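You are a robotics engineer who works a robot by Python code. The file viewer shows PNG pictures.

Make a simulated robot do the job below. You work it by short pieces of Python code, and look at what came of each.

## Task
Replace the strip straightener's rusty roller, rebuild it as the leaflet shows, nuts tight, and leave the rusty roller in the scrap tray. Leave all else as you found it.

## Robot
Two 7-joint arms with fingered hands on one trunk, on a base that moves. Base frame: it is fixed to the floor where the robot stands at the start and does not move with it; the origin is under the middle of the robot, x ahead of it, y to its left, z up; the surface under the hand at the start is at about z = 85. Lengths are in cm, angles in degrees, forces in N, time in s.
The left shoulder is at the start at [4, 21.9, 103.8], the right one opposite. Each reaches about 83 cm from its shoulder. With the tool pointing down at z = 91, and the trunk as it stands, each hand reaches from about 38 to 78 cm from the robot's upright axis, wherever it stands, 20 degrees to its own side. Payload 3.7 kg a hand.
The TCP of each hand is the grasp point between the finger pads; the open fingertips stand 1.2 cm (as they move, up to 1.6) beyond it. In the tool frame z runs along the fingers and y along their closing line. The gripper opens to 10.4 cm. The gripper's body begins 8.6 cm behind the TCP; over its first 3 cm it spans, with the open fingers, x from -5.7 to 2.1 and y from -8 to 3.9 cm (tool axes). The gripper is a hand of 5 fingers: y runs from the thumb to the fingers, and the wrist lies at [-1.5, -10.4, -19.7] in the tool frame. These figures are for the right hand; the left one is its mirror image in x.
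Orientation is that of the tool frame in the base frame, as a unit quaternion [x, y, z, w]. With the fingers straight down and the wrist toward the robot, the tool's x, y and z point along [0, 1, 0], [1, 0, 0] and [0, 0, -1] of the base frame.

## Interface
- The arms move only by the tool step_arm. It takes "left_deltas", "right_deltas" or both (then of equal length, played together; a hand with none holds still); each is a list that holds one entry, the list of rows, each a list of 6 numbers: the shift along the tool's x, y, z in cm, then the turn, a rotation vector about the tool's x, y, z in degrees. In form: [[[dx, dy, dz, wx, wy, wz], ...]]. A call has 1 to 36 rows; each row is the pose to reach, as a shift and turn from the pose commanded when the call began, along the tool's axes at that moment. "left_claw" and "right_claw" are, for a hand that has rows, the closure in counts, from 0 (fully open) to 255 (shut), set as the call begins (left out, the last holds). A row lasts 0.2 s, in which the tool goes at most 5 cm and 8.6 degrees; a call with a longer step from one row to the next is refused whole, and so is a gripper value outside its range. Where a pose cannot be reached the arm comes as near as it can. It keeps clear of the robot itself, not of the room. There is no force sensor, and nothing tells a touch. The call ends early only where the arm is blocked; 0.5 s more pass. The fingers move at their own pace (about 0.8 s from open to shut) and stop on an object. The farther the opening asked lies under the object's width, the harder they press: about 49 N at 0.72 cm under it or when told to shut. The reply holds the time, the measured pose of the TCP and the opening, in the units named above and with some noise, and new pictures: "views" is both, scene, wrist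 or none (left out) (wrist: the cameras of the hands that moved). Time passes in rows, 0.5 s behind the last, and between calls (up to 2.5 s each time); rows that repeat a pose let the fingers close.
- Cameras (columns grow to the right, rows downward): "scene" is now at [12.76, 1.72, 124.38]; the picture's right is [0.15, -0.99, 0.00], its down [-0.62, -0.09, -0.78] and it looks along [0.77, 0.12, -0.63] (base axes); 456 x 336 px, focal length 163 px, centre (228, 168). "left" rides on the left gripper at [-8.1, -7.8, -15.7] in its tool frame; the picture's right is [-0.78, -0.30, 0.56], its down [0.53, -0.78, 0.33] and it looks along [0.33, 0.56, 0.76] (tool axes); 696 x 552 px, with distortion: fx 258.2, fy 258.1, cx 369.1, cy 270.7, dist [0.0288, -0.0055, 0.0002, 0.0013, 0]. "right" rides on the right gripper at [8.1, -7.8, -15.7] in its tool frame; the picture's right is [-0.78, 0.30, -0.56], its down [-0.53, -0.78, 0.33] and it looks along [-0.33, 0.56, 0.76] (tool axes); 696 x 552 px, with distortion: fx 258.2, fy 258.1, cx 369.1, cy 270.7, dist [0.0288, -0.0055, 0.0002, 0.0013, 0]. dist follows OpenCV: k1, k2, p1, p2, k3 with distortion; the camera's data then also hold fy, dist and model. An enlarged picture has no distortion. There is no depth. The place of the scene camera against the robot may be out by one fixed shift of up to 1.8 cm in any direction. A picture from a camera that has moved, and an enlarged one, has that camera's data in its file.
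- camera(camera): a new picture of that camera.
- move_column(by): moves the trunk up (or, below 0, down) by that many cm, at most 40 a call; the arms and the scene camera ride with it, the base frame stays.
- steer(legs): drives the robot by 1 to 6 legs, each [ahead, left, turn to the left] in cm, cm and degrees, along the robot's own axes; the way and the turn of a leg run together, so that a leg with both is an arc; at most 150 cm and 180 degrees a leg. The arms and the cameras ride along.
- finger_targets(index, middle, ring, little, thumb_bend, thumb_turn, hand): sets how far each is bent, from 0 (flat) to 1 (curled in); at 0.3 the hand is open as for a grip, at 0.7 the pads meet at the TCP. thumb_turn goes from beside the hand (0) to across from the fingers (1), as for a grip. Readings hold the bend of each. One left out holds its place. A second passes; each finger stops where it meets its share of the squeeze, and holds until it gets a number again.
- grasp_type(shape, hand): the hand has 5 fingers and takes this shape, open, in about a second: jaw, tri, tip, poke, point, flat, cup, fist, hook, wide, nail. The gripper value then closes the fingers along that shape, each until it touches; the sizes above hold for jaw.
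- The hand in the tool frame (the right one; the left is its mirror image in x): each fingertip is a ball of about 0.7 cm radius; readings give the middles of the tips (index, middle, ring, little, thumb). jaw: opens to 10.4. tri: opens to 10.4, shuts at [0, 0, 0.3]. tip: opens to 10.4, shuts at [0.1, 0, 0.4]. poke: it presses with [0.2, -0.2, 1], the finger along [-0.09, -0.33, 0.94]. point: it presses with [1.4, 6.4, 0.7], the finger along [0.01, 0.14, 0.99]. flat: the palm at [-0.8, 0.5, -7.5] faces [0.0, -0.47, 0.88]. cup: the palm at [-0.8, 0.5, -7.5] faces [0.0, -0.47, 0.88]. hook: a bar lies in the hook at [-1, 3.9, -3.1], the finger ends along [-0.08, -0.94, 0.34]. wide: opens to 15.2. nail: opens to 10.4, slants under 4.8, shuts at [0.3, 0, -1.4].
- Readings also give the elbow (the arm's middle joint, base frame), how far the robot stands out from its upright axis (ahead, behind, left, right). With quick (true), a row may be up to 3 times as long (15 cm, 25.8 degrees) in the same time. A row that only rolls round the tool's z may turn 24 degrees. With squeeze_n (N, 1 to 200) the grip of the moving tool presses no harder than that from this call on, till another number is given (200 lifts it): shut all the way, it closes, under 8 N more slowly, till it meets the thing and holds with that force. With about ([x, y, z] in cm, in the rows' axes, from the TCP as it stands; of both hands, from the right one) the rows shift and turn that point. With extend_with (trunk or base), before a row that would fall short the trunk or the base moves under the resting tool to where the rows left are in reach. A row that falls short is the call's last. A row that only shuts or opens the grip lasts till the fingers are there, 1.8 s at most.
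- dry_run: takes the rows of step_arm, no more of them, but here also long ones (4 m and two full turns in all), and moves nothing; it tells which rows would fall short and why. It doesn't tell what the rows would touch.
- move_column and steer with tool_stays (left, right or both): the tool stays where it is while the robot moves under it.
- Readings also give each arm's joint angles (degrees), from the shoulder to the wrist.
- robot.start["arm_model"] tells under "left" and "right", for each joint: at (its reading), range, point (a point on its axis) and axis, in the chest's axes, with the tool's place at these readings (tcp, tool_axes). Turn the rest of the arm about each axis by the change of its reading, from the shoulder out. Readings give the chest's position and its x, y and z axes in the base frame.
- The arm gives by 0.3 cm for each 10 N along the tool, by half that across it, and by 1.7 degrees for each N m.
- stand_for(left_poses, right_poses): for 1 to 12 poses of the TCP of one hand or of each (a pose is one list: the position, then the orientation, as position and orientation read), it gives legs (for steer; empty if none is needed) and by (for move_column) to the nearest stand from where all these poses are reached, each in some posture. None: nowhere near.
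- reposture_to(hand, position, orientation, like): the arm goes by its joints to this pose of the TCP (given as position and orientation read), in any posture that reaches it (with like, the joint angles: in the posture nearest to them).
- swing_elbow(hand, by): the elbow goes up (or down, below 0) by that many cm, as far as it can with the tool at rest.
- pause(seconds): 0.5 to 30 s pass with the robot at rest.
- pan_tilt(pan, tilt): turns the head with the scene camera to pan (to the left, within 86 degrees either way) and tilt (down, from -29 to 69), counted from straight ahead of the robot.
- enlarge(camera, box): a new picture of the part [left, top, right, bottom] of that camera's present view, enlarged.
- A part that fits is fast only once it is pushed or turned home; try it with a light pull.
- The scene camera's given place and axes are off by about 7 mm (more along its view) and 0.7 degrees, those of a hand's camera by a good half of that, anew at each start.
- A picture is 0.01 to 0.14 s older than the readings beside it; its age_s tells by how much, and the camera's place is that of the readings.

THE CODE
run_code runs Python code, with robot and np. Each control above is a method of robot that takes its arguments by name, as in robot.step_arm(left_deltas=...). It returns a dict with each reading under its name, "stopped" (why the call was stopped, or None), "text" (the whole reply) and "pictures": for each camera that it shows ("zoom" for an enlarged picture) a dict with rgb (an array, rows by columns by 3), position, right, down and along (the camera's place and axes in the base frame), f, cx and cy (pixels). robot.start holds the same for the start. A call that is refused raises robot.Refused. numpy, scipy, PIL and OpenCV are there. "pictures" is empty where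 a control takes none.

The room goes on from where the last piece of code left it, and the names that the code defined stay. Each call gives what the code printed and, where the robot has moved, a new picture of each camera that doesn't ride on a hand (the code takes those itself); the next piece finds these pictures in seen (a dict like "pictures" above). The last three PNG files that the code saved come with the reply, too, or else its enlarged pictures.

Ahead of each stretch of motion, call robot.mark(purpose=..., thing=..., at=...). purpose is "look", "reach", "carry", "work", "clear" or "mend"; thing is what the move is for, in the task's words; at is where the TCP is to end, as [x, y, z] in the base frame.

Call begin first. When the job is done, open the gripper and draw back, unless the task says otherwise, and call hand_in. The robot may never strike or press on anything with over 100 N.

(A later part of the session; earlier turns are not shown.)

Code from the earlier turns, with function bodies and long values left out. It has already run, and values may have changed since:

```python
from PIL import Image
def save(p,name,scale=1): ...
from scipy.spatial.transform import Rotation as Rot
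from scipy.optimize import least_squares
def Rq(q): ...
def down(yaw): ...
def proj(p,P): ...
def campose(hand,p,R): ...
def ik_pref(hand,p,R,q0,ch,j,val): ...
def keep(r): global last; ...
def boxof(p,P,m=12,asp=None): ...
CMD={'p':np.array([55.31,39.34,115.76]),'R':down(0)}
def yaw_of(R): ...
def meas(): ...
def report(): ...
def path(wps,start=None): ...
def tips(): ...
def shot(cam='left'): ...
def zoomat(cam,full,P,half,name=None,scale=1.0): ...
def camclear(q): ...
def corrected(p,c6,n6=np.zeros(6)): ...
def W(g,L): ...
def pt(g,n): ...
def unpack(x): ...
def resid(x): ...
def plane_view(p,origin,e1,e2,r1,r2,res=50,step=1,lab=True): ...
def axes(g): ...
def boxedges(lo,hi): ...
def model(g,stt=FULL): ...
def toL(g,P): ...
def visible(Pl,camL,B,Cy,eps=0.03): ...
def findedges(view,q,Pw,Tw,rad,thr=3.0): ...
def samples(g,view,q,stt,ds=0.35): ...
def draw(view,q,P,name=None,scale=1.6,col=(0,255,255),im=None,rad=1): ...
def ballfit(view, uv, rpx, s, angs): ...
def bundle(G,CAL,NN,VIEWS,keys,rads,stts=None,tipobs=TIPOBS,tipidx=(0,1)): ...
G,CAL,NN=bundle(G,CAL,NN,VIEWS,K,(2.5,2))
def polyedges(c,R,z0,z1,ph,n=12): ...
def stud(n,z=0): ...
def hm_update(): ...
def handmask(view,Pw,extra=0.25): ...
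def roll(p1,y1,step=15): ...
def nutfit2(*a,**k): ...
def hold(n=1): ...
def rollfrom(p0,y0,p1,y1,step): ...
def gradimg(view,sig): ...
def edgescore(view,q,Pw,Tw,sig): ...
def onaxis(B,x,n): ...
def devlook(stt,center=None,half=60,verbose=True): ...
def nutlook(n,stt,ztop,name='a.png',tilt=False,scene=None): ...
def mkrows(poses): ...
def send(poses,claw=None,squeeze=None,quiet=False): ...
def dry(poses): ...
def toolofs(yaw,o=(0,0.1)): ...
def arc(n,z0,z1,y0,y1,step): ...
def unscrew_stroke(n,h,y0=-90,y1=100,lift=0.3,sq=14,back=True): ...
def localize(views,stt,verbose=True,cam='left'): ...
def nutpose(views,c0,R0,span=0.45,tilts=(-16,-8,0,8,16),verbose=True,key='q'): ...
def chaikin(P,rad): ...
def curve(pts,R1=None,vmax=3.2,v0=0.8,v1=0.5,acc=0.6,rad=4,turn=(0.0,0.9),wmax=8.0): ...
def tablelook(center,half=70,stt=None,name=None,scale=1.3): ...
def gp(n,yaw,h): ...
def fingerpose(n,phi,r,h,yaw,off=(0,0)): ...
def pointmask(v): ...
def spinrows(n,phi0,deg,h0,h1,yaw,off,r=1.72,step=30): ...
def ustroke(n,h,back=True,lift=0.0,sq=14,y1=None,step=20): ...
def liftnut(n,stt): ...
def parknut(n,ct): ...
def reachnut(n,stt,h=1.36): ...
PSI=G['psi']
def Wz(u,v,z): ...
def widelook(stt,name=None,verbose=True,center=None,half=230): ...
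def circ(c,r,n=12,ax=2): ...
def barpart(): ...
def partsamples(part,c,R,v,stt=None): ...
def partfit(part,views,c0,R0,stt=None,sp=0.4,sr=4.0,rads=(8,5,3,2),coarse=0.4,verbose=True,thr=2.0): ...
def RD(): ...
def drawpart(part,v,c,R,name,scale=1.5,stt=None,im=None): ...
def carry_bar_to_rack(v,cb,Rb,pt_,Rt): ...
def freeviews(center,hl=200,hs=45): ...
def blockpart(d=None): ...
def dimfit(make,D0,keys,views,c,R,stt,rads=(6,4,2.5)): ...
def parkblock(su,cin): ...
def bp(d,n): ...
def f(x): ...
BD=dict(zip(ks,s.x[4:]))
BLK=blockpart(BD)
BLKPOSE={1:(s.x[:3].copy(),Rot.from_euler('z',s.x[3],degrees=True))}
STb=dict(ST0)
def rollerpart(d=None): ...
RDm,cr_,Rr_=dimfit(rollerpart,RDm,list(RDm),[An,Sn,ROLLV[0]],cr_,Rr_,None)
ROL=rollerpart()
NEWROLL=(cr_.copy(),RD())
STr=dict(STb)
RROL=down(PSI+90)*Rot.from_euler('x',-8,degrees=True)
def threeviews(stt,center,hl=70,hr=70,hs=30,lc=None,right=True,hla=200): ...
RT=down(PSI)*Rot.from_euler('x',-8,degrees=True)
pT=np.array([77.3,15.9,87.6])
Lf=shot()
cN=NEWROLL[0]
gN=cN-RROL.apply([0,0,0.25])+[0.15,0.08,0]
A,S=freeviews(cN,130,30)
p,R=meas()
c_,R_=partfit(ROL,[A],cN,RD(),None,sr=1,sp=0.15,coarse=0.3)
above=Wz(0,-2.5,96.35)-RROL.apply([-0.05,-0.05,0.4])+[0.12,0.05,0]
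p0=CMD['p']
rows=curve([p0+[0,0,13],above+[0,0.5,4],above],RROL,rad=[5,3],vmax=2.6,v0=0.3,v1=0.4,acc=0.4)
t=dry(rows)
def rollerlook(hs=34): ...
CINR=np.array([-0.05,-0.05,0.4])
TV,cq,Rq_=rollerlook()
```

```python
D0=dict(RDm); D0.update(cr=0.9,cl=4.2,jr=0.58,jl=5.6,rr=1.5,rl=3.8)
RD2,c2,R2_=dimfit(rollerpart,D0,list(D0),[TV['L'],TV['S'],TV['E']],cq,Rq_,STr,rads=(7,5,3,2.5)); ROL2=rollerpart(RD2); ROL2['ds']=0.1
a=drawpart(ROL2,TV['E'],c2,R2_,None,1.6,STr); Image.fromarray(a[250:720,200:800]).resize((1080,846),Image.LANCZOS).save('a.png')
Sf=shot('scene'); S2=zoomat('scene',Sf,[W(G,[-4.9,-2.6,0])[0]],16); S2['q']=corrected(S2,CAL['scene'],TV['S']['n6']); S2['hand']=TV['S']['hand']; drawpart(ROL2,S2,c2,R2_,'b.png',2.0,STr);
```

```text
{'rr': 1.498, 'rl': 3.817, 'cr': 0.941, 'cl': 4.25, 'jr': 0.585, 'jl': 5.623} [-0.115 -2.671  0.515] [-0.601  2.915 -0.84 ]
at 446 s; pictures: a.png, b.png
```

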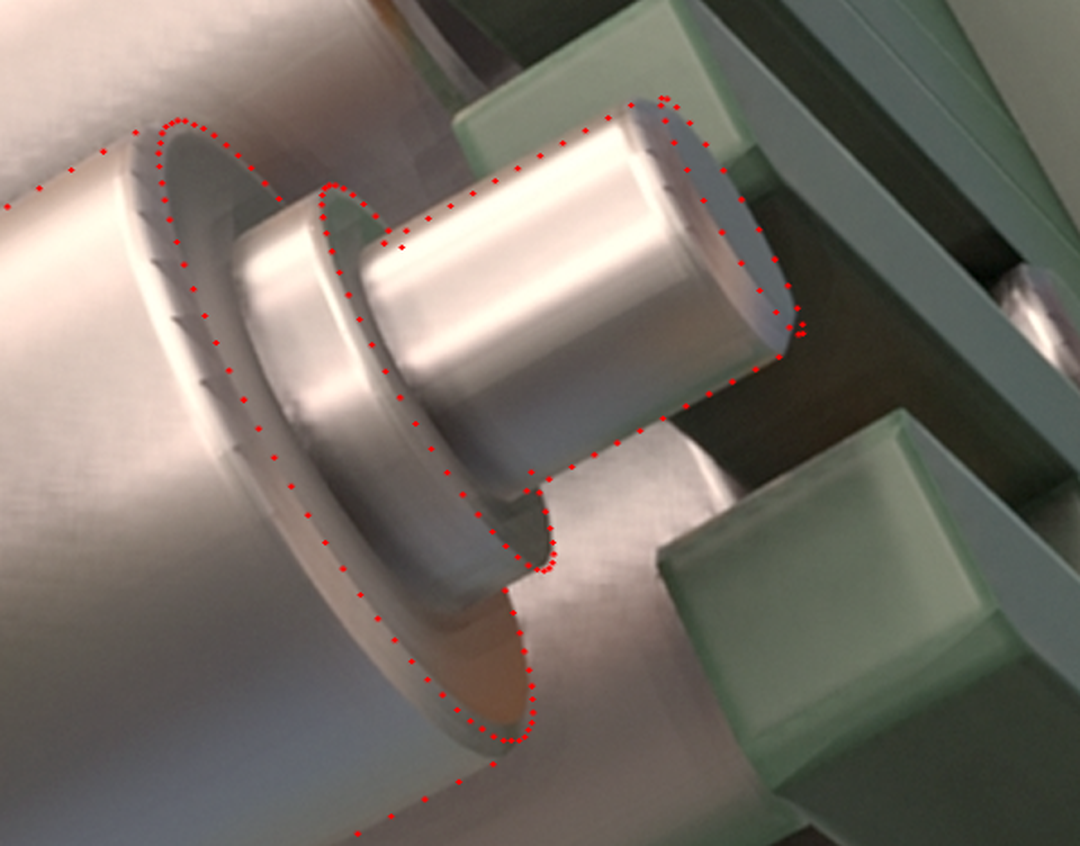

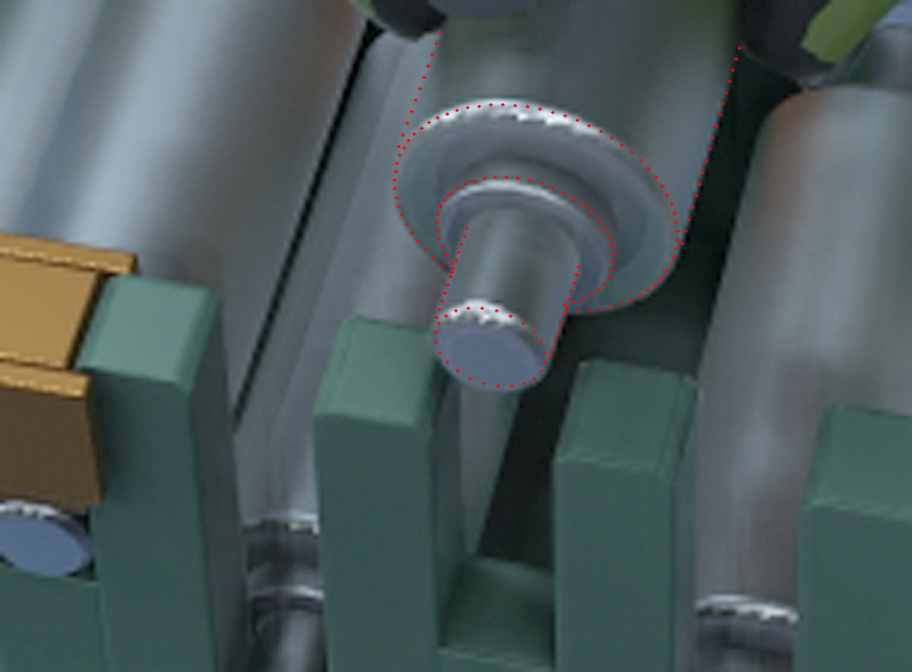

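```python
RDm=RD2; ROL=rollerpart(RDm)
def correct(c,R,ctar,Rtar,gain=1.0,rgain=1.0,mask=(1,1,1)):
    """new commanded pose that takes the held part from (c,R) to (ctar,Rtar)"""
    rv=RD().inv().apply((Rtar*R.inv()).as_rotvec())*np.array(mask)*rgain; dR=Rot.from_rotvec(RD().apply(rv))
    ptrue=HANDP; d=(ctar+dR.apply(ptrue-c))-ptrue
    return CMD['p']+d,dR*CMD['R']
HANDP,Rt=TV['L']['true']; CINR=Rt.inv().apply(c2-HANDP)
p1,R1=correct(c2,R2_,W(G,[0,-2.5,-0.2])[0],RD(),rgain=0.85,mask=(0,1,1)); print(p1-CMD['p'])
send(path([(p1,R1,0.3)])+[(p1,R1)])
TV,cq,Rq_=rollerlook()
```

```text
[ 0.113  0.164 -0.714]
t=446.8 cmd [54.78 11.04 96.04] yaw 87.1 | meas-cmd [-0.16 -0.17 -0.1 ] [-0.22  0.18  0.13] | open 2.03 | q [113, -1, -118, 84, 102, -108, 162] chest z 113.54
true TCP [54.57 10.85 95.99] true-cmd [-0.22 -0.19 -0.05] [-0.39  0.21  0.03] inliers 427 of 724
quality {'LA': (427, 724), 'SA': (676, 855)}
part: device coords [-0.033 -2.411 -0.203] rot vs device [-0.01  0.14  0.21] inliers [(65, 90), (64, 98), (59, 87)]
in tool [0.005 0.039 0.207]
journal ends (device) [[-4.933 -2.43  -0.191]
 [ 4.867 -2.393 -0.215]]
at 447 s; pictures: scene, a.png, b.png
```

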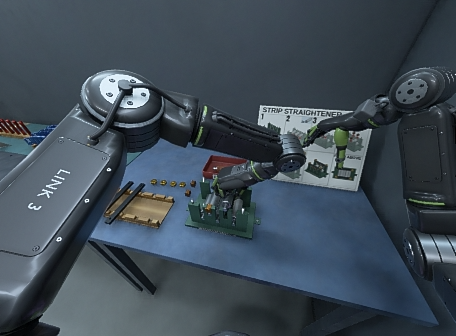

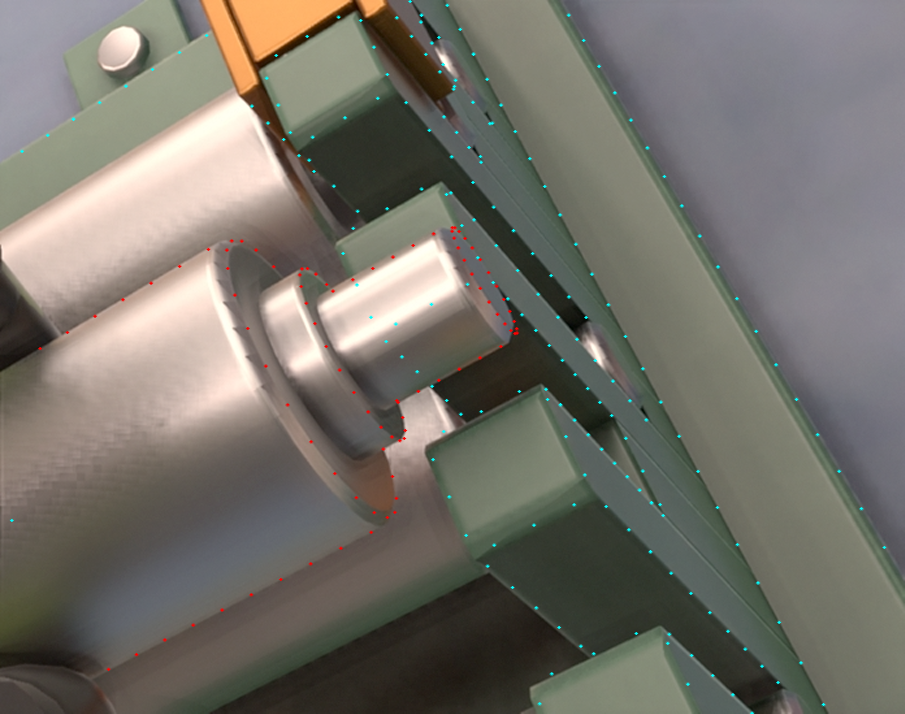

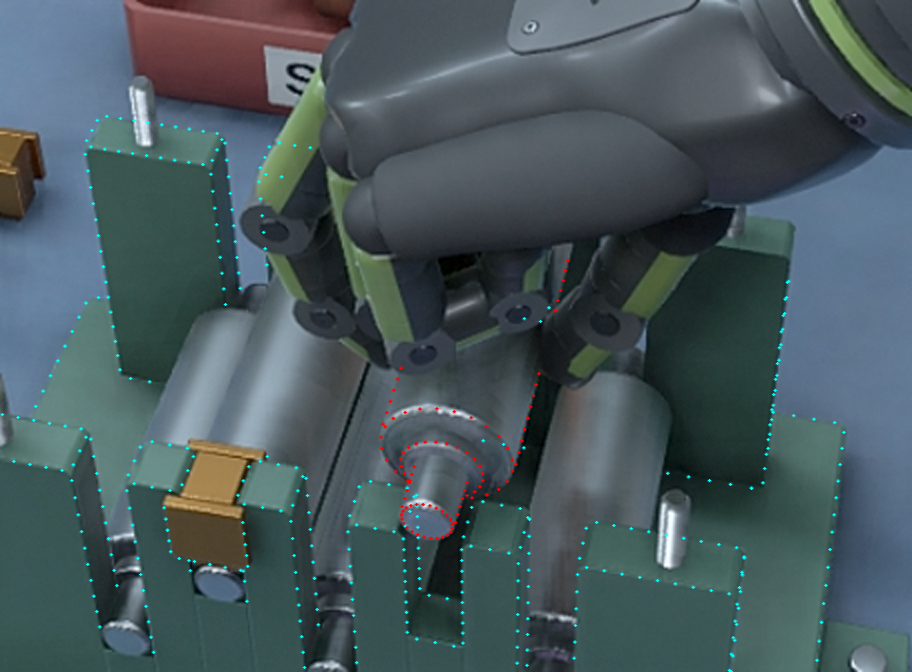

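```python
CINR=np.array([0,0,0.25]); U,V,Z=axes(G)
p1=CMD['p']+0.02*U-0.06*V
send(path([(p1-[0,0,0.3],CMD['R'],0.3),(p1-[0,0,1.15],CMD['R'],0.22)]))
TV,cq,Rq_=rollerlook()
```

```text
t=448.4 cmd [54.8  10.98 94.89] yaw 87.1 | meas-cmd [-0.06 -0.12  0.02] [-0.22  0.18  0.13] | open 2.02 | q [112, -1, -119, 84, 101, -108, 162] chest z 113.54
true TCP [54.82 10.71 94.97] true-cmd [ 0.02 -0.27  0.09] [-0.22  0.13  0.17] inliers 451 of 692
quality {'LA': (451, 692), 'SA': (681, 872)}
part: device coords [-0.041 -2.509 -1.501] rot vs device [-0.01  0.04  0.55] inliers [(56, 76), (34, 72), (41, 73)]
in tool [0.288 0.033 0.481]
journal ends (device) [[-4.94  -2.556 -1.498]
 [ 4.859 -2.462 -1.504]]
at 448 s; pictures: scene, a.png, b.png
```

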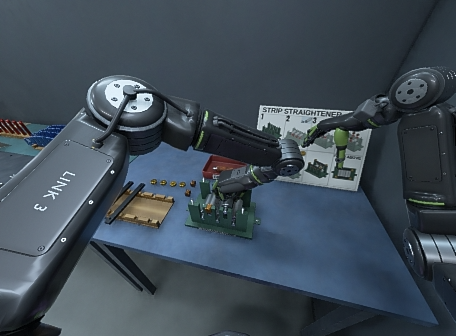

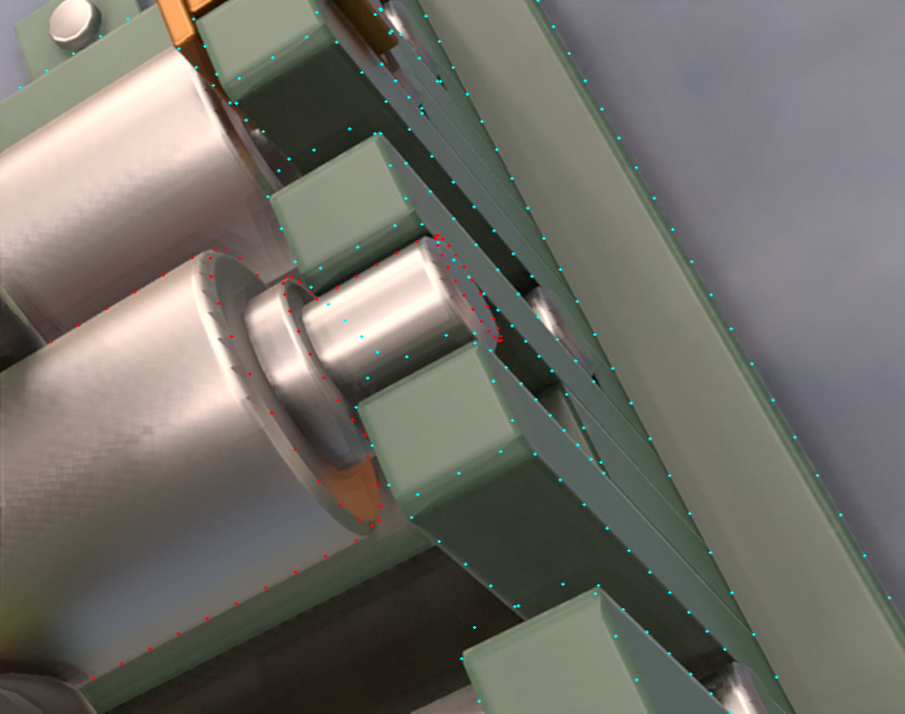

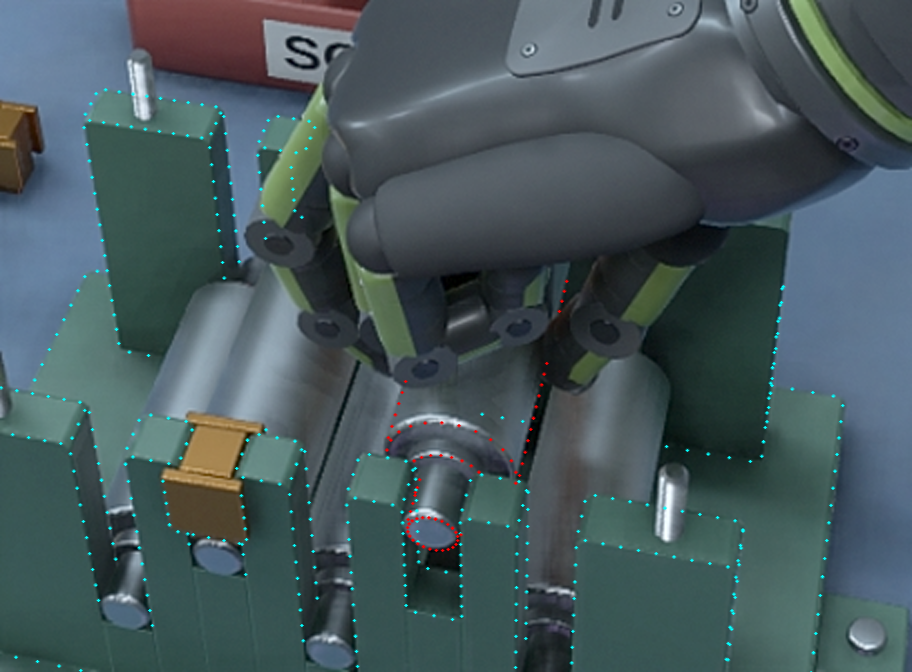

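```python
p1=CMD['p'].copy(); Rn=CMD['R']
send(path([(p1-[0,0,2.1],Rn,0.55),(p1-[0,0,2.55],Rn,0.23)]))
TV,cq,Rq_=rollerlook()
if toL(G,cq)[0][2]<-3.75:
    robot.mark(purpose='clear',thing='new roller',at=[float(v) for v in p1+[0,0,3]])
    send(hold(1)+path([(p1-[0,0,1.0],Rn,0.8),(p1+[0,0,3.0],Rn,1.4)]),claw=166); print(tips()[[0,1,4]].tolist())
    CUR=STb; TV=threeviews(STb,Wz(0,-2.5,92),130,90,34,right=False)
    cq,Rq_=partfit(ROL,[TV['L'],TV['S']],Wz(0,-2.5,92.04),RD(),STr,sr=2,coarse=0.16); drawpart(ROL,TV['S'],cq,Rq_,'c.png',2.0,STr);
```

```text
t=449.9 cmd [54.8  10.98 92.34] yaw 87.1 | meas-cmd [-0.17 -0.07 -0.05] [-0.22  0.18  0.13] | open 2.02 | q [108, -2, -119, 83, 98, -107, 164] chest z 113.39
true TCP [54.55 10.93 92.39] true-cmd [-0.24 -0.04  0.05] [-0.33  0.01  0.13] inliers 388 of 627
quality {'LA': (388, 627), 'SA': (664, 879)}
part: device coords [-0.09  -2.539 -3.798] rot vs device [0.09 0.59 0.48] inliers [(42, 60), (30, 48), (33, 52)]
in tool [ 0.048 -0.166  0.169]
journal ends (device) [[-4.989 -2.58  -3.748]
 [ 4.81  -2.497 -3.848]]
t=452.2 cmd [54.8  10.98 97.89] yaw 87.1 | meas-cmd [-0.06 -0.2  -0.17] [-0.34  0.18  0.13] | open 3.68 | q [114, -1, -116, 83, 102, -111, 160] chest z 113.43
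[[-0.87, 2.63, 0.37], [0.82, 2.63, 0.44], [-0.01, -2.59, 0.42]]
true TCP [54.86 10.81 97.77] true-cmd [ 0.06 -0.17 -0.12] [-0.49  0.18  0.11] inliers 451 of 785
quality {'LA': (451, 785), 'SA': (732, 924)}
part: device coords [-0.138 -2.499 -4.014] rot vs device [0.59 3.17 0.7 ] inliers [(50, 76), (62, 94)]
at 452 s; pictures: scene, a.png, b.png, c.png
```

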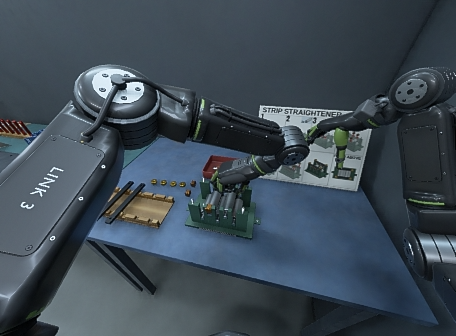

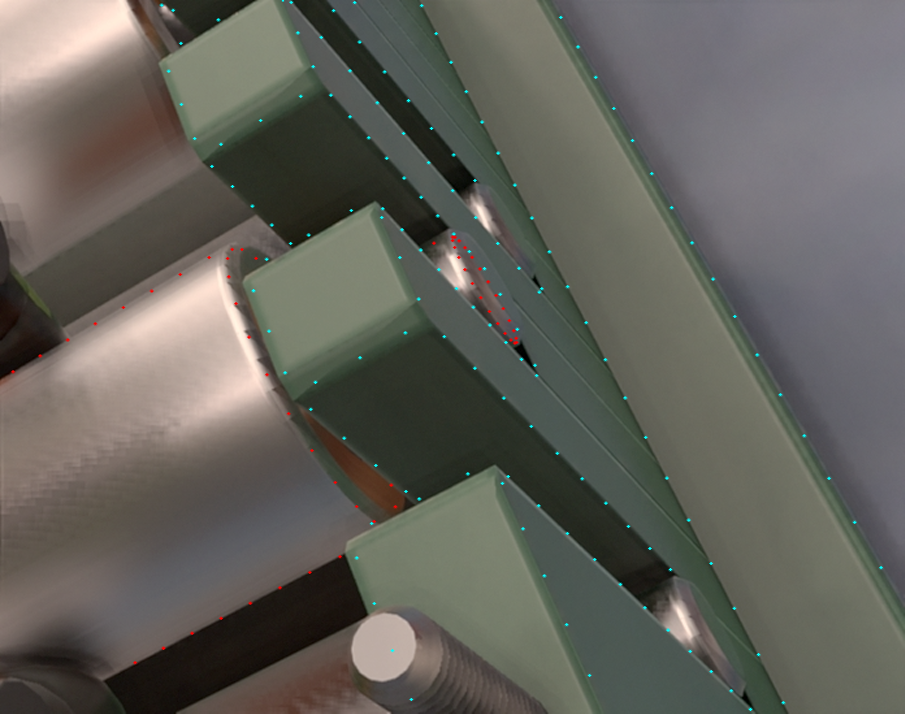

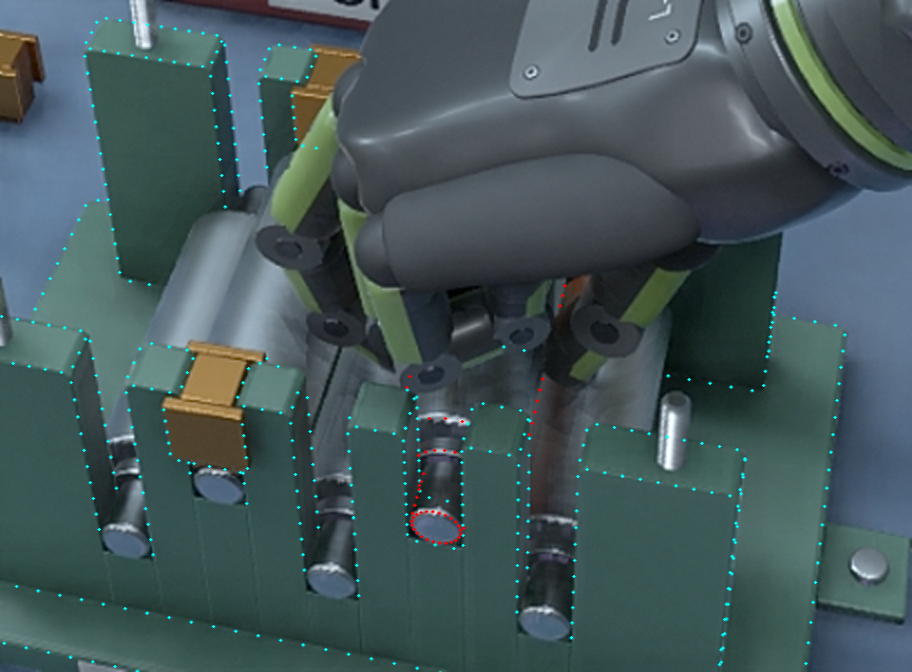

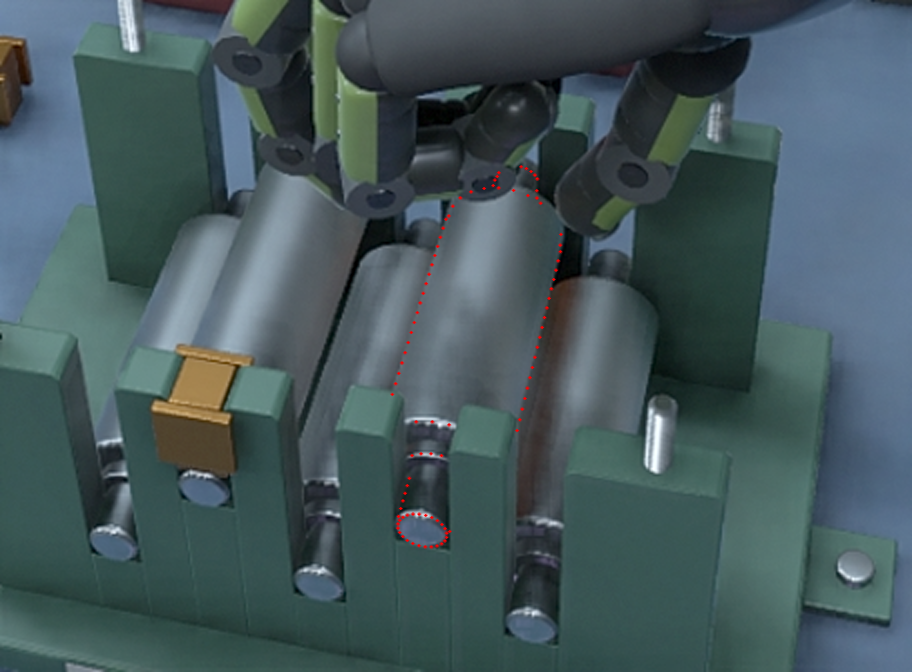

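```python
cB=BLKPOSE[1][0].copy(); cB[2]=87.43; tgt=cB+[0.1,0.05,-0.05]
robot.mark(purpose='reach',thing='far block',at=[float(v) for v in tgt])
r=keep(robot.grasp_type(shape='tip',hand='left')); p0=CMD['p']
rows=curve([p0+[1,2,4],tgt+[-0.5,-1,14],tgt+[0,0,4],tgt],down(PSI),rad=[2,5,2],v1=0.35,acc=0.5,turn=(0.1,0.75)); t=dry(rows); print(len(rows),t); assert t.startswith('every')
send(rows,claw=168)
Rf=shot('right'); RA=zoomat('right',Rf,[Wz(2,0,92)],130); localize([RA],STb,False,'right'); Sf=shot('scene'); SA=zoomat('scene',Sf,[Wz(0,0,92)],42); localize([SA],STb,False,'scene')
for v in (RA,SA): v['hand']=meas()
cq,Rq_=partfit(ROL,[RA,SA],Wz(0,-2.5,92.04),RD(),STr,sr=1,coarse=0.2,rads=(5,3,2)); drawpart(ROL,RA,cq,Rq_,'c.png',1.1,STr)
def blockontable(c0):
    A,S=freeviews(c0-[0,0,0.8],58,20); c,R=partfit(BLK,[A],c0,RD(),None,sp=0.3,sr=2,rads=(8,5,3,2),coarse=0.32); o=A['q']['position']; c=o+(c-o)*(87.43-o[2])/(c[2]-o[2])
    p,Rm=meas(); ct=Rm.inv().apply(c-p); print('block top in tool',ct); drawpart(BLK,A,c,R,'a.png',1.1); return ct,R
ct,R_=blockontable(cB)
```

```text
19 every row is in reach
t=458.1 cmd [66.94 27.69 87.38] yaw -4.0 | meas-cmd [-0.19 -0.01 -0.03] [ 0.17  0.16 -0.05] | open 3.36 | q [106, 44, -125, 93, 66, -42, 61] chest z 113.3
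part: device coords [-0.01  -2.471 -3.958] rot vs device [0.   0.9  0.29] inliers [(42, 97), (69, 103)]
part: device coords [10.915 15.03  -8.142] rot vs device [ 0.44 -0.31  0.31] inliers [(150, 225)]
block top in tool [ 0.092  0.187 -0.08 ]
at 458 s; pictures: scene, c.png, a.png
```

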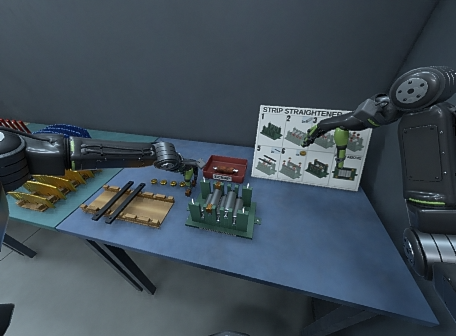

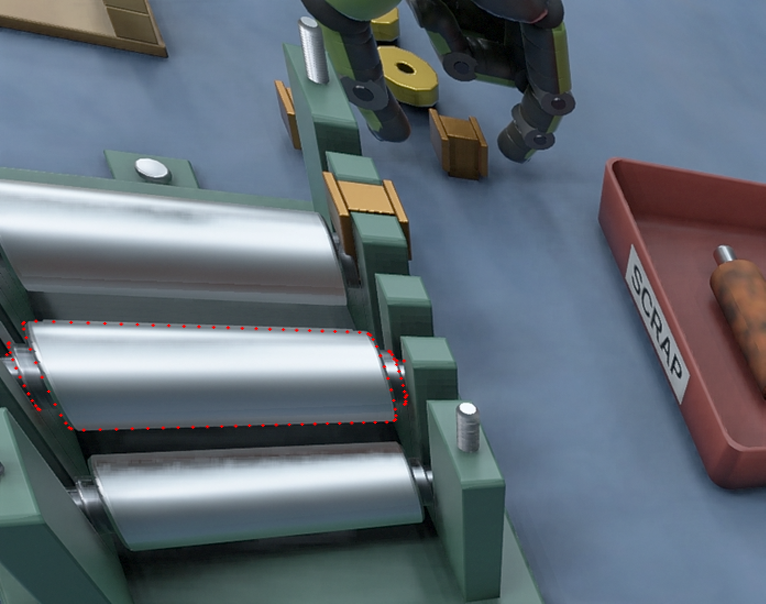

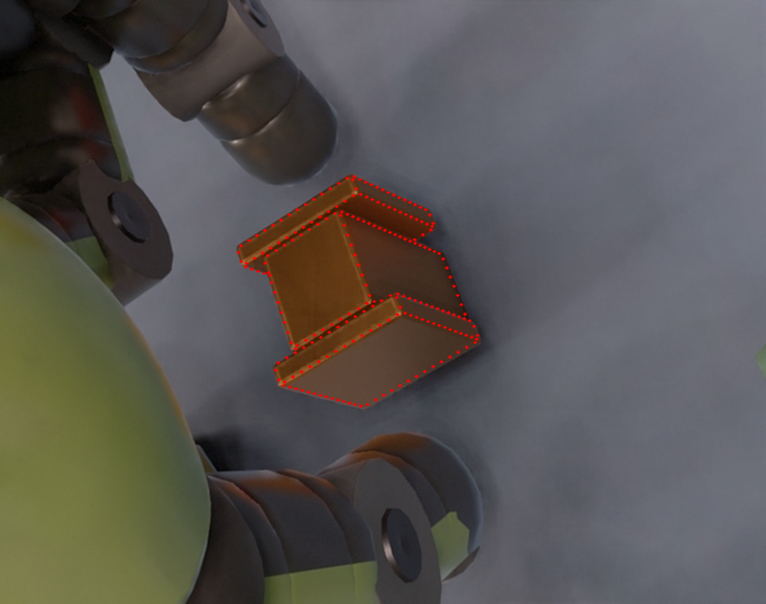

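```python
BD={k:v*1.02 for k,v in BD.items()}; BLK=blockpart(BD)
send([(CMD['p']+CMD['R'].apply([0.05,0.08,0]),CMD['R'])],quiet=True)
send(hold(1),claw=255,squeeze=10); print(tips()[[0,4]].tolist())
def toslot(su):
    above=Wz(su*G['a'],-2.5,G['zb']-1.0+BD['wh']+0.45)+[0.1,0.05,-0.05]; p0=CMD['p']
    robot.mark(purpose='carry',thing=('far' if su>0 else 'near')+' block',at=[float(v) for v in above-[0,0,2.9]])
    rows=curve([p0+[0,0,15],above+[0.2,1,4.2],above],down(PSI),rad=[5,3],vmax=3,v0=0.5,v1=0.35,acc=0.5); t=dry(rows); assert t.startswith('every')
    send(rows+rows[-1:]); print(tips()[[0,4]].tolist())
def blocklook(stt,cin,views='LR',sp=0.25,hr=58):
    TV=threeviews(stt,CMD['p']-[0,0,1.9],58,hr,20); pt_,Rt=TV['L']['true']; vs=[TV[k] for k in views if k in TV]
    c,R=partfit(BLK,vs,pt_+Rt.apply(cin),RD(),stt,sp=sp,sr=4,rads=(7,5,3,2),coarse=0.28); print('in tool',Rt.inv().apply(c-pt_))
    print('foot (device)',toL(G,c+R.apply([0,0,-BD['wh']]))[0],'cheeks bottom',toL(G,c+R.apply([0,0,-BD['fh']]))[0])
    for k,nm in (('L','a.png'),('R','b.png')):
        if k in TV: v=TV[k]; drawpart(BLK,v,c,R,nm,1.3,stt,im=draw(v,v['q'],samples(G,v,v['q'],stt)[2],None,1.3))
    return TV,c,R
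toslot(1); TV,cb,Rb=blocklook(STb,np.array([0.03,0.05,-0.08]))
```

```text
t=460.1 cmd [67.02 27.73 87.38] yaw -4.0 | meas-cmd [-0.04 -0.05 -0.1 ] [ 0.17  0.16 -0.05] | open 1.23 | q [105, 44, -125, 93, 66, -42, 61] chest z 113.3
[[-0.18, 1.08, 0.52], [-0.04, -1.61, 0.33]]
t=463.8 cmd [59.59 10.53 97.84] yaw -4.0 | meas-cmd [-0.22 -0.13 -0.1 ] [ 0.17  0.16 -0.05] | open 1.13 | q [118, 26, -117, 108, 72, -61, 84] chest z 113.59
[[-0.18, 1.08, 0.52], [-0.06, -1.63, 0.26]]
true TCP [59.53 10.44 97.91] true-cmd [-0.05 -0.09  0.06] [-0.    0.31  0.14] inliers 346 of 534
quality {'LA': (346, 534), 'SA': (589, 785), 'RA': (206, 310)}
part: device coords [ 4.725 -2.575  1.871] rot vs device [-1.93  1.69 -3.01] inliers [(51, 114), (81, 152)]
in tool [-0.037 -0.222  0.045]
foot (device) [ 4.651 -2.656 -0.578] cheeks bottom [ 4.67  -2.635  0.048]
at 464 s; pictures: scene, a.png, b.png
```

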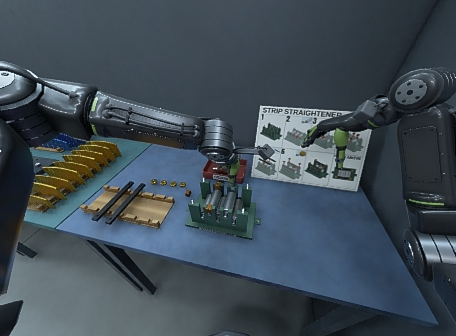

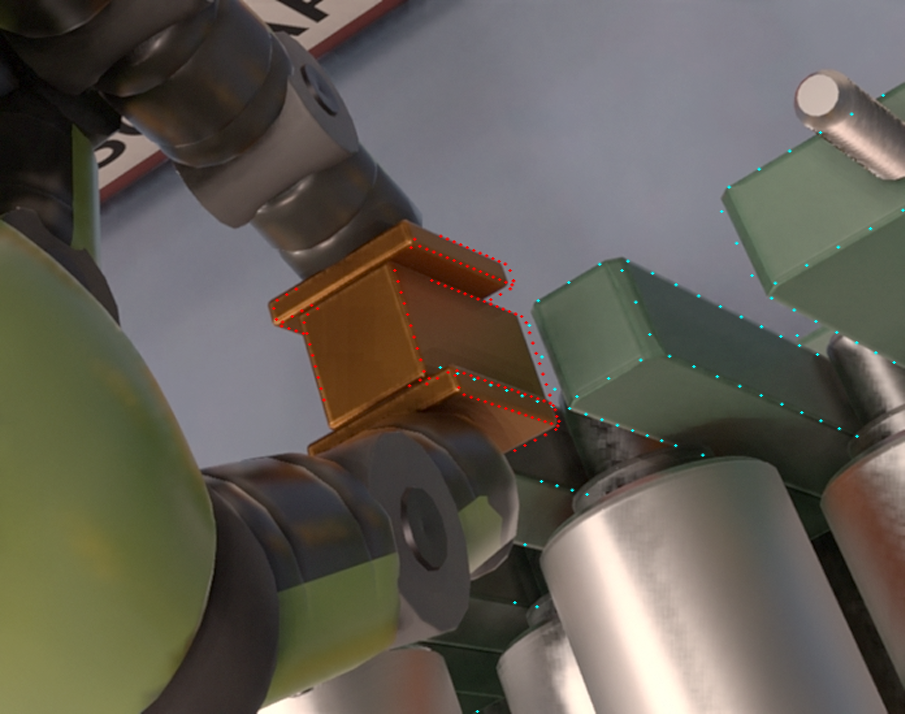

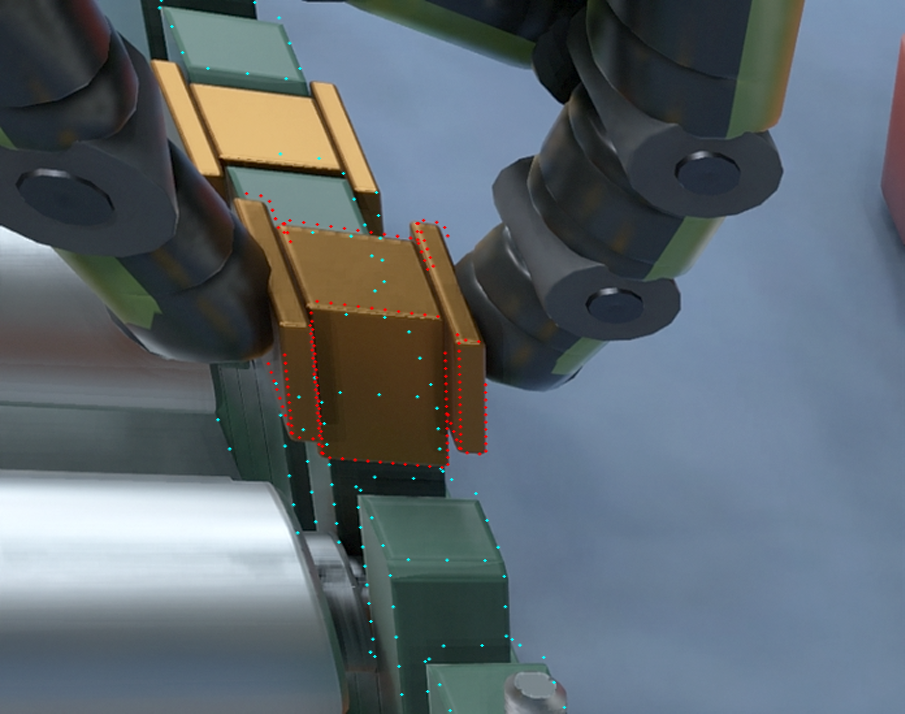

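```python
import inspect
pt_,Rt=TV['L']['true']
cin=Rt.inv().apply(cb-pt_)
TV=threeviews(STb,CMD['p']-[0,0,1.6],50,45,16)
for k,nm in (('L','a.png'),('R','b.png'),('S','c.png')):
    v=TV[k]; im=draw(v,v['q'],samples(G,v,v['q'],STb)[2],nm,1.5 if k!='S' else 2.2)
    print(k,v['rgb'].shape,v['f'])
```

```text
true TCP [59.53 10.44 97.96] true-cmd [-0.05 -0.09  0.11] [-0.03  0.31  0.15] inliers 334 of 519
quality {'LA': (334, 519), 'SA': (552, 754), 'RA': (191, 279)}
L (549, 696, 3) 1798.7
R (549, 696, 3) 1994.8
S (336, 456, 3) 2287.9
at 464 s; pictures: a.png, b.png, c.png
```

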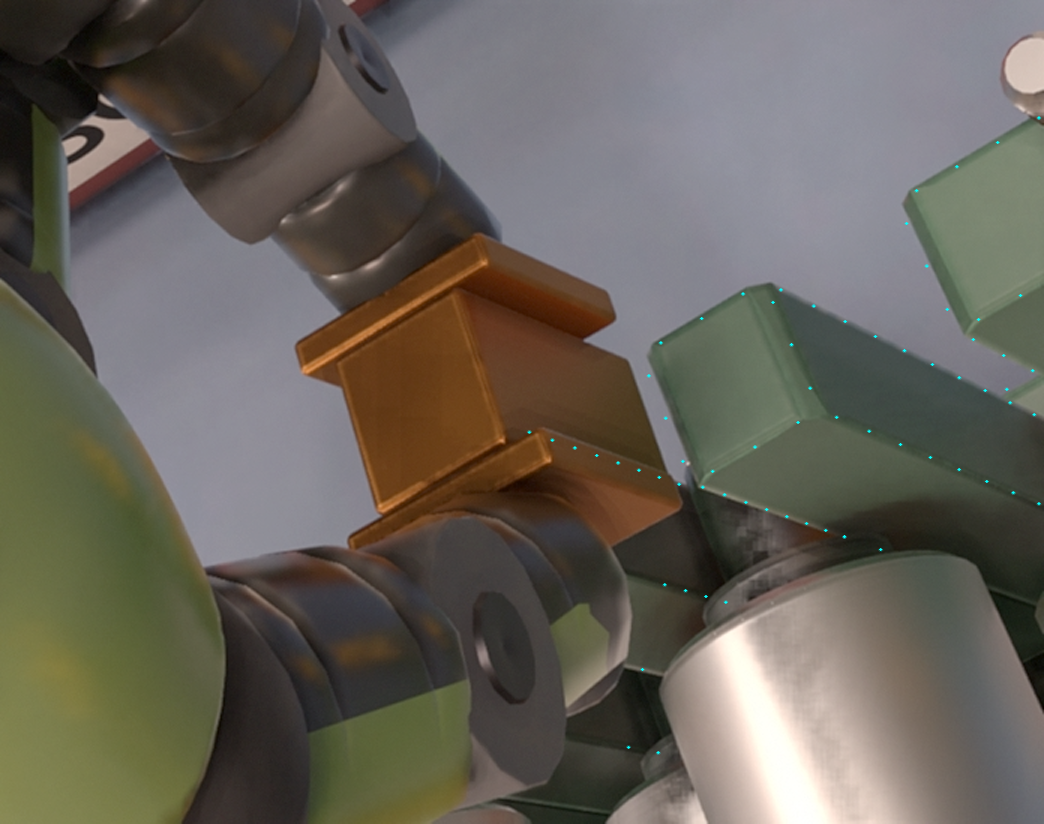

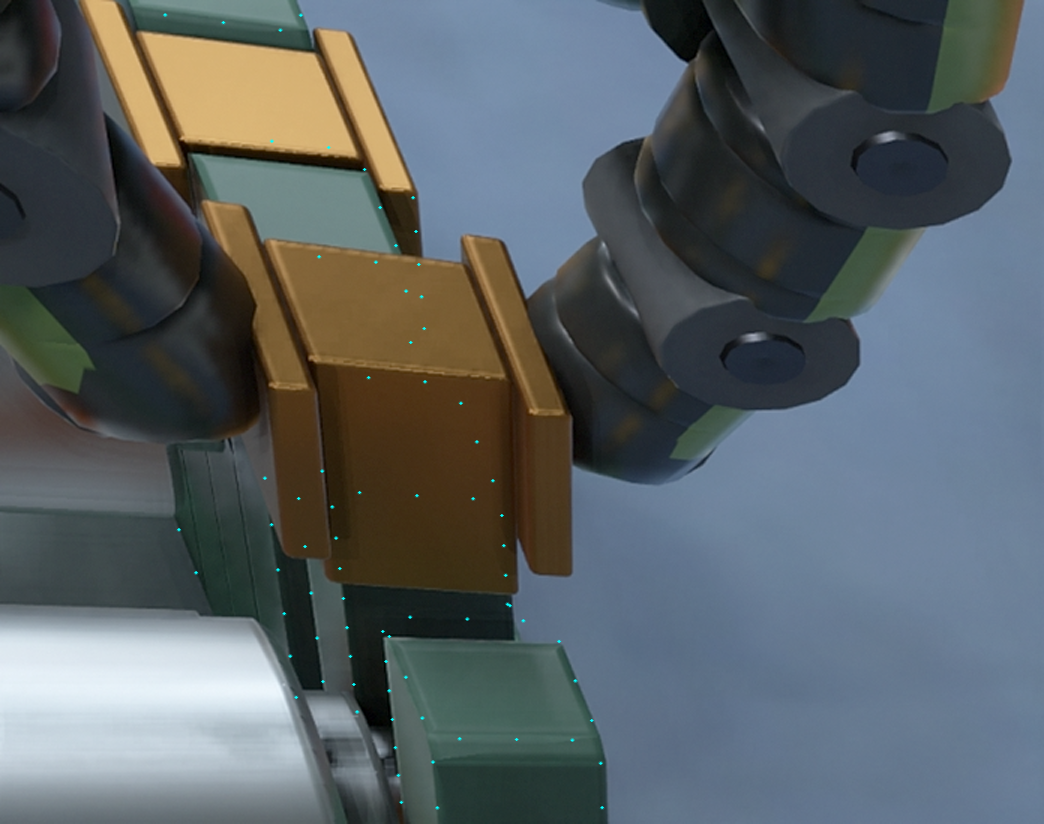

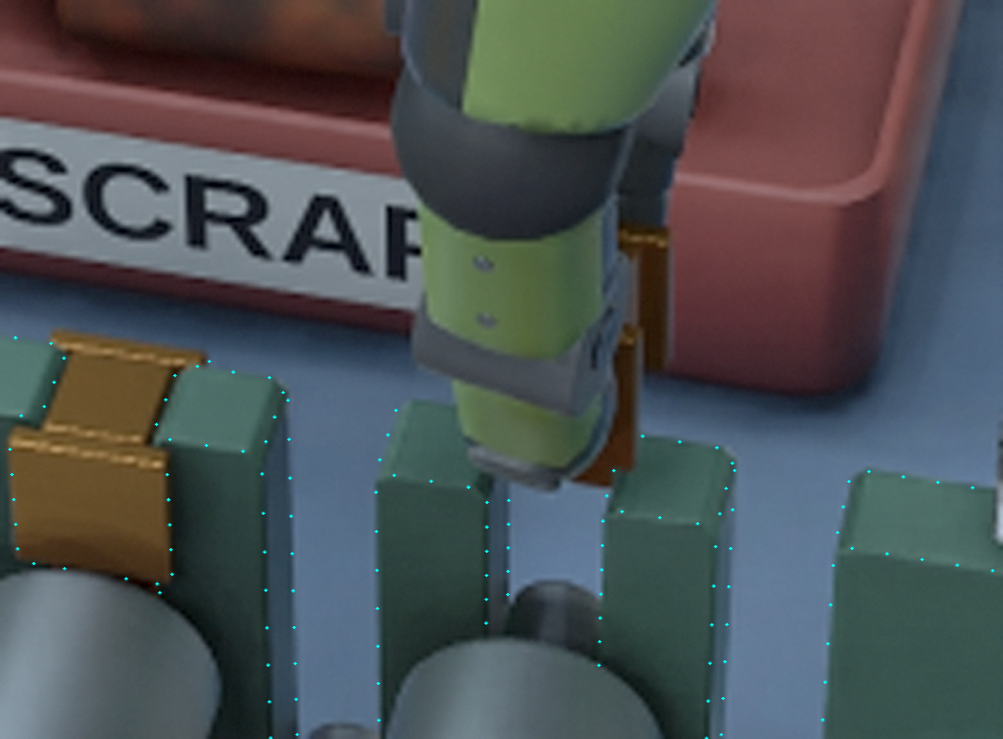

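```python
def pnp(obs,c0,R0,verbose=True):
    # obs: list of (view, scale, model point, pixel)
    def pose(x): return c0+x[:3],Rot.from_rotvec(x[3:6],degrees=True)*R0
    def f(x):
        c,R=pose(x); return np.concatenate([((proj(v['q'],c+R.apply(np.array(m,float)))[0]+.5)*s-.5-np.array(px))/s for v,s,m,px in obs])
    r=least_squares(f,np.zeros(6),loss='soft_l1',f_scale=2); c,R=pose(r.x)
    if verbose: print('pnp device',toL(G,c)[0].round(3),'rot',(RD().inv()*R).as_rotvec(degrees=True).round(2),'res',np.round(np.linalg.norm(f(r.x).reshape(-1,2),axis=1),1))
    return c,R
ft,fi,fw,fh,wu,wv,wh=[BD[k] for k in ('ft','fi','fw','fh','wu','wv','wh')]
Lv,Rv=TV['L'],TV['R']
obs=[(Rv,1.5,m,p) for m,p in [((-ft,-fw,0),(270,386)),((-fi,-fw,0),(309,388)),((-ft,fw,0),(203,201)),((-fi,fw,0),(246,205)),((fi,-fw,0),(530,414)),((ft,-fw,0),(571,416)),((fi,fw,0),(461,236)),((ft,fw,0),(502,239)),((-ft,-fw,-fh),(285,555)),((-fi,-fw,-fh),(330,558)),((fi,-fw,-fh),(530,574)),((ft,-fw,-fh),(572,576)),((-wu,-wv,-wh),(327,581)),((wu,-wv,-wh),(519,594))]]
obs+=[(Lv,1.5,m,p) for m,p in [((ft,fw,0),(480,234)),((fi,fw,0),(489,262)),((ft,-fw,0),(296,345)),((fi,-fw,0),(302,374)),((ft,fw,-fh),(609,292)),((fi,fw,-fh),(617,320)),((-fi,fw,0),(541,429)),((-ft,fw,0),(552,463)),((-fi,fw,-fh),(674,477)),((-ft,fw,-fh),(683,507)),((-fi,-fw,0),(349,539))]]
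c1,R1=pnp(obs,cb,RD())
c2,R2=partfit(BLK,[Lv,Rv],c1,R1,STb,sp=0.1,sr=2,rads=(3,2.5,2),coarse=0)
for k,nm in (('L','a.png'),('R','b.png')):
    drawpart(BLK,TV[k],c2,R2,nm,1.5,STb)
for c,R in ((c1,R1),(c2,R2)): print('foot',toL(G,c+R.apply([0,0,-wh]))[0],'cheeks',toL(G,c+R.apply([0,0,-fh]))[0])
```

```text
pnp device [ 4.44  -3.808  3.455] rot [-31.52   9.45   0.95] res [ 66.4  61.5  12.1  13.5  48.6  44.6  21.4  25.    4.    4.2  16.8  17.5  32.8  42.1  71.6  73.6 193.8 194.1   2.1   2.   83.6  85.8   7.6   7.9
 190. ]
part: device coords [ 4.438 -3.797  3.443] rot vs device [-30.05   8.55   1.29] inliers [(32, 73), (62, 157)]
foot [ 4.068 -5.088  1.396] cheeks [ 4.163 -4.761  1.922]
foot [ 4.104 -5.024  1.346] cheeks [ 4.189 -4.71   1.882]
at 464 s; pictures: a.png, b.png
```

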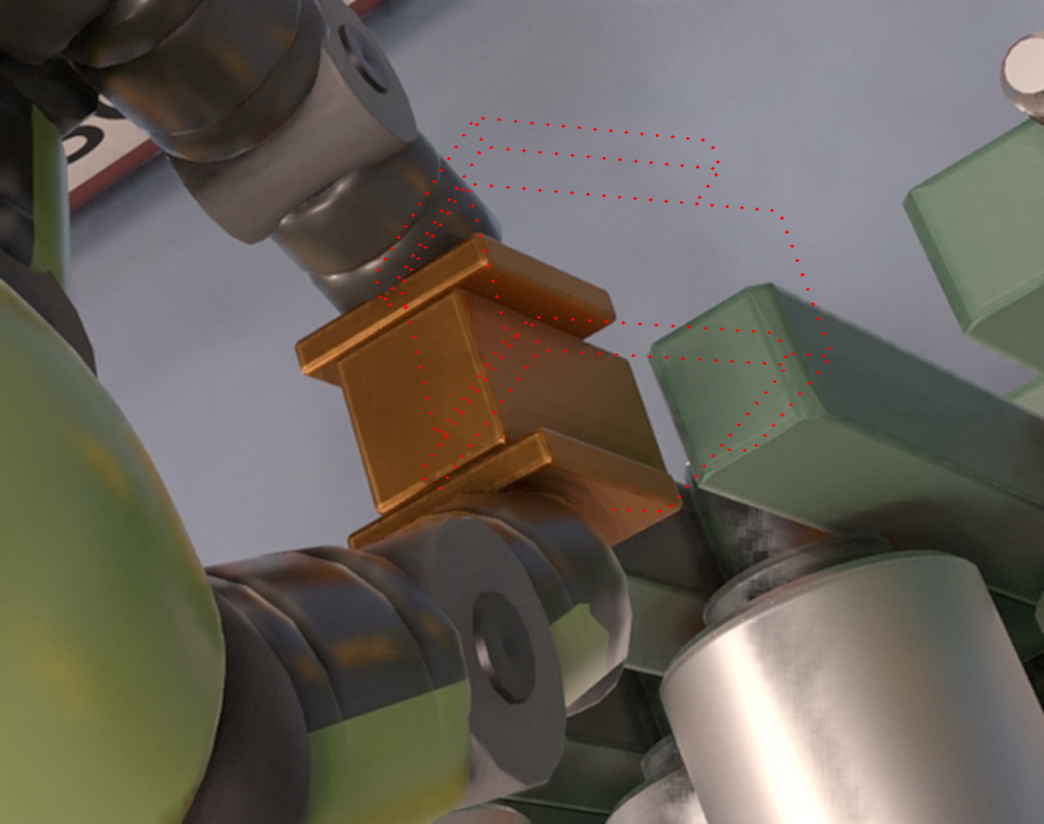

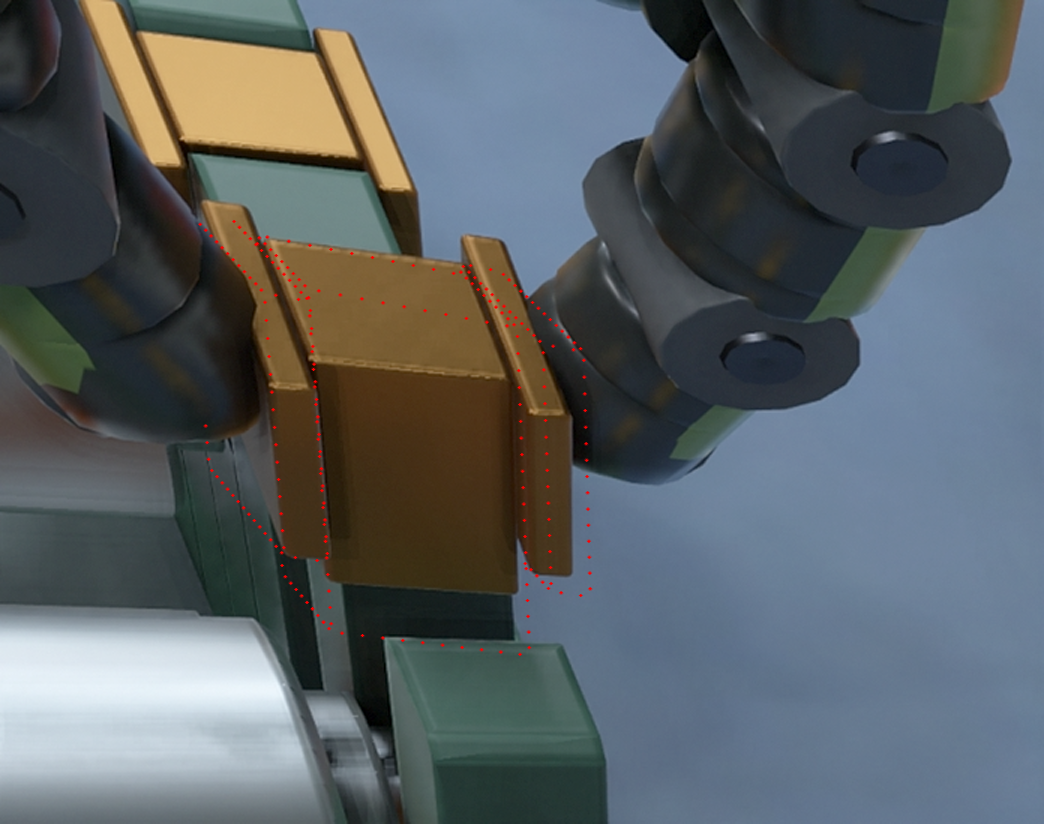

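```python
obs=[o if o[0] is Rv else (o[0],o[1],(o[2][0],-o[2][1],o[2][2]),o[3]) for o in obs]
c1,R1=pnp(obs,cb,RD())
c2,R2=partfit(BLK,[Lv,Rv],c1,R1,STb,sp=0.1,sr=2,rads=(3,2.5,2),coarse=0)
for k,nm in (('L','a.png'),('R','b.png')):
    drawpart(BLK,TV[k],c2,R2,nm,1.5,STb)
for c,R in ((c1,R1),(c2,R2)): print('foot',toL(G,c+R.apply([0,0,-wh]))[0],'cheeks',toL(G,c+R.apply([0,0,-fh]))[0])
```

```text
pnp device [ 4.7  -2.6   1.96] rot [-0.93  1.27 -1.88] res [3.3 3.8 5.8 4.6 4.  2.1 6.3 4.2 3.3 0.9 4.5 1.  4.6 1.4 2.8 3.5 1.7 2.8 2.7 3.7 4.3 3.6 2.3 3.3 1.5]
part: device coords [ 4.704 -2.622  1.997] rot vs device [-1.6   1.93 -1.68] inliers [(79, 124), (85, 140)]
foot [ 4.645 -2.639 -0.491] cheeks [ 4.659 -2.629  0.136]
foot [ 4.62  -2.69  -0.453] cheeks [ 4.641 -2.672  0.173]
at 464 s; pictures: a.png, b.png
```

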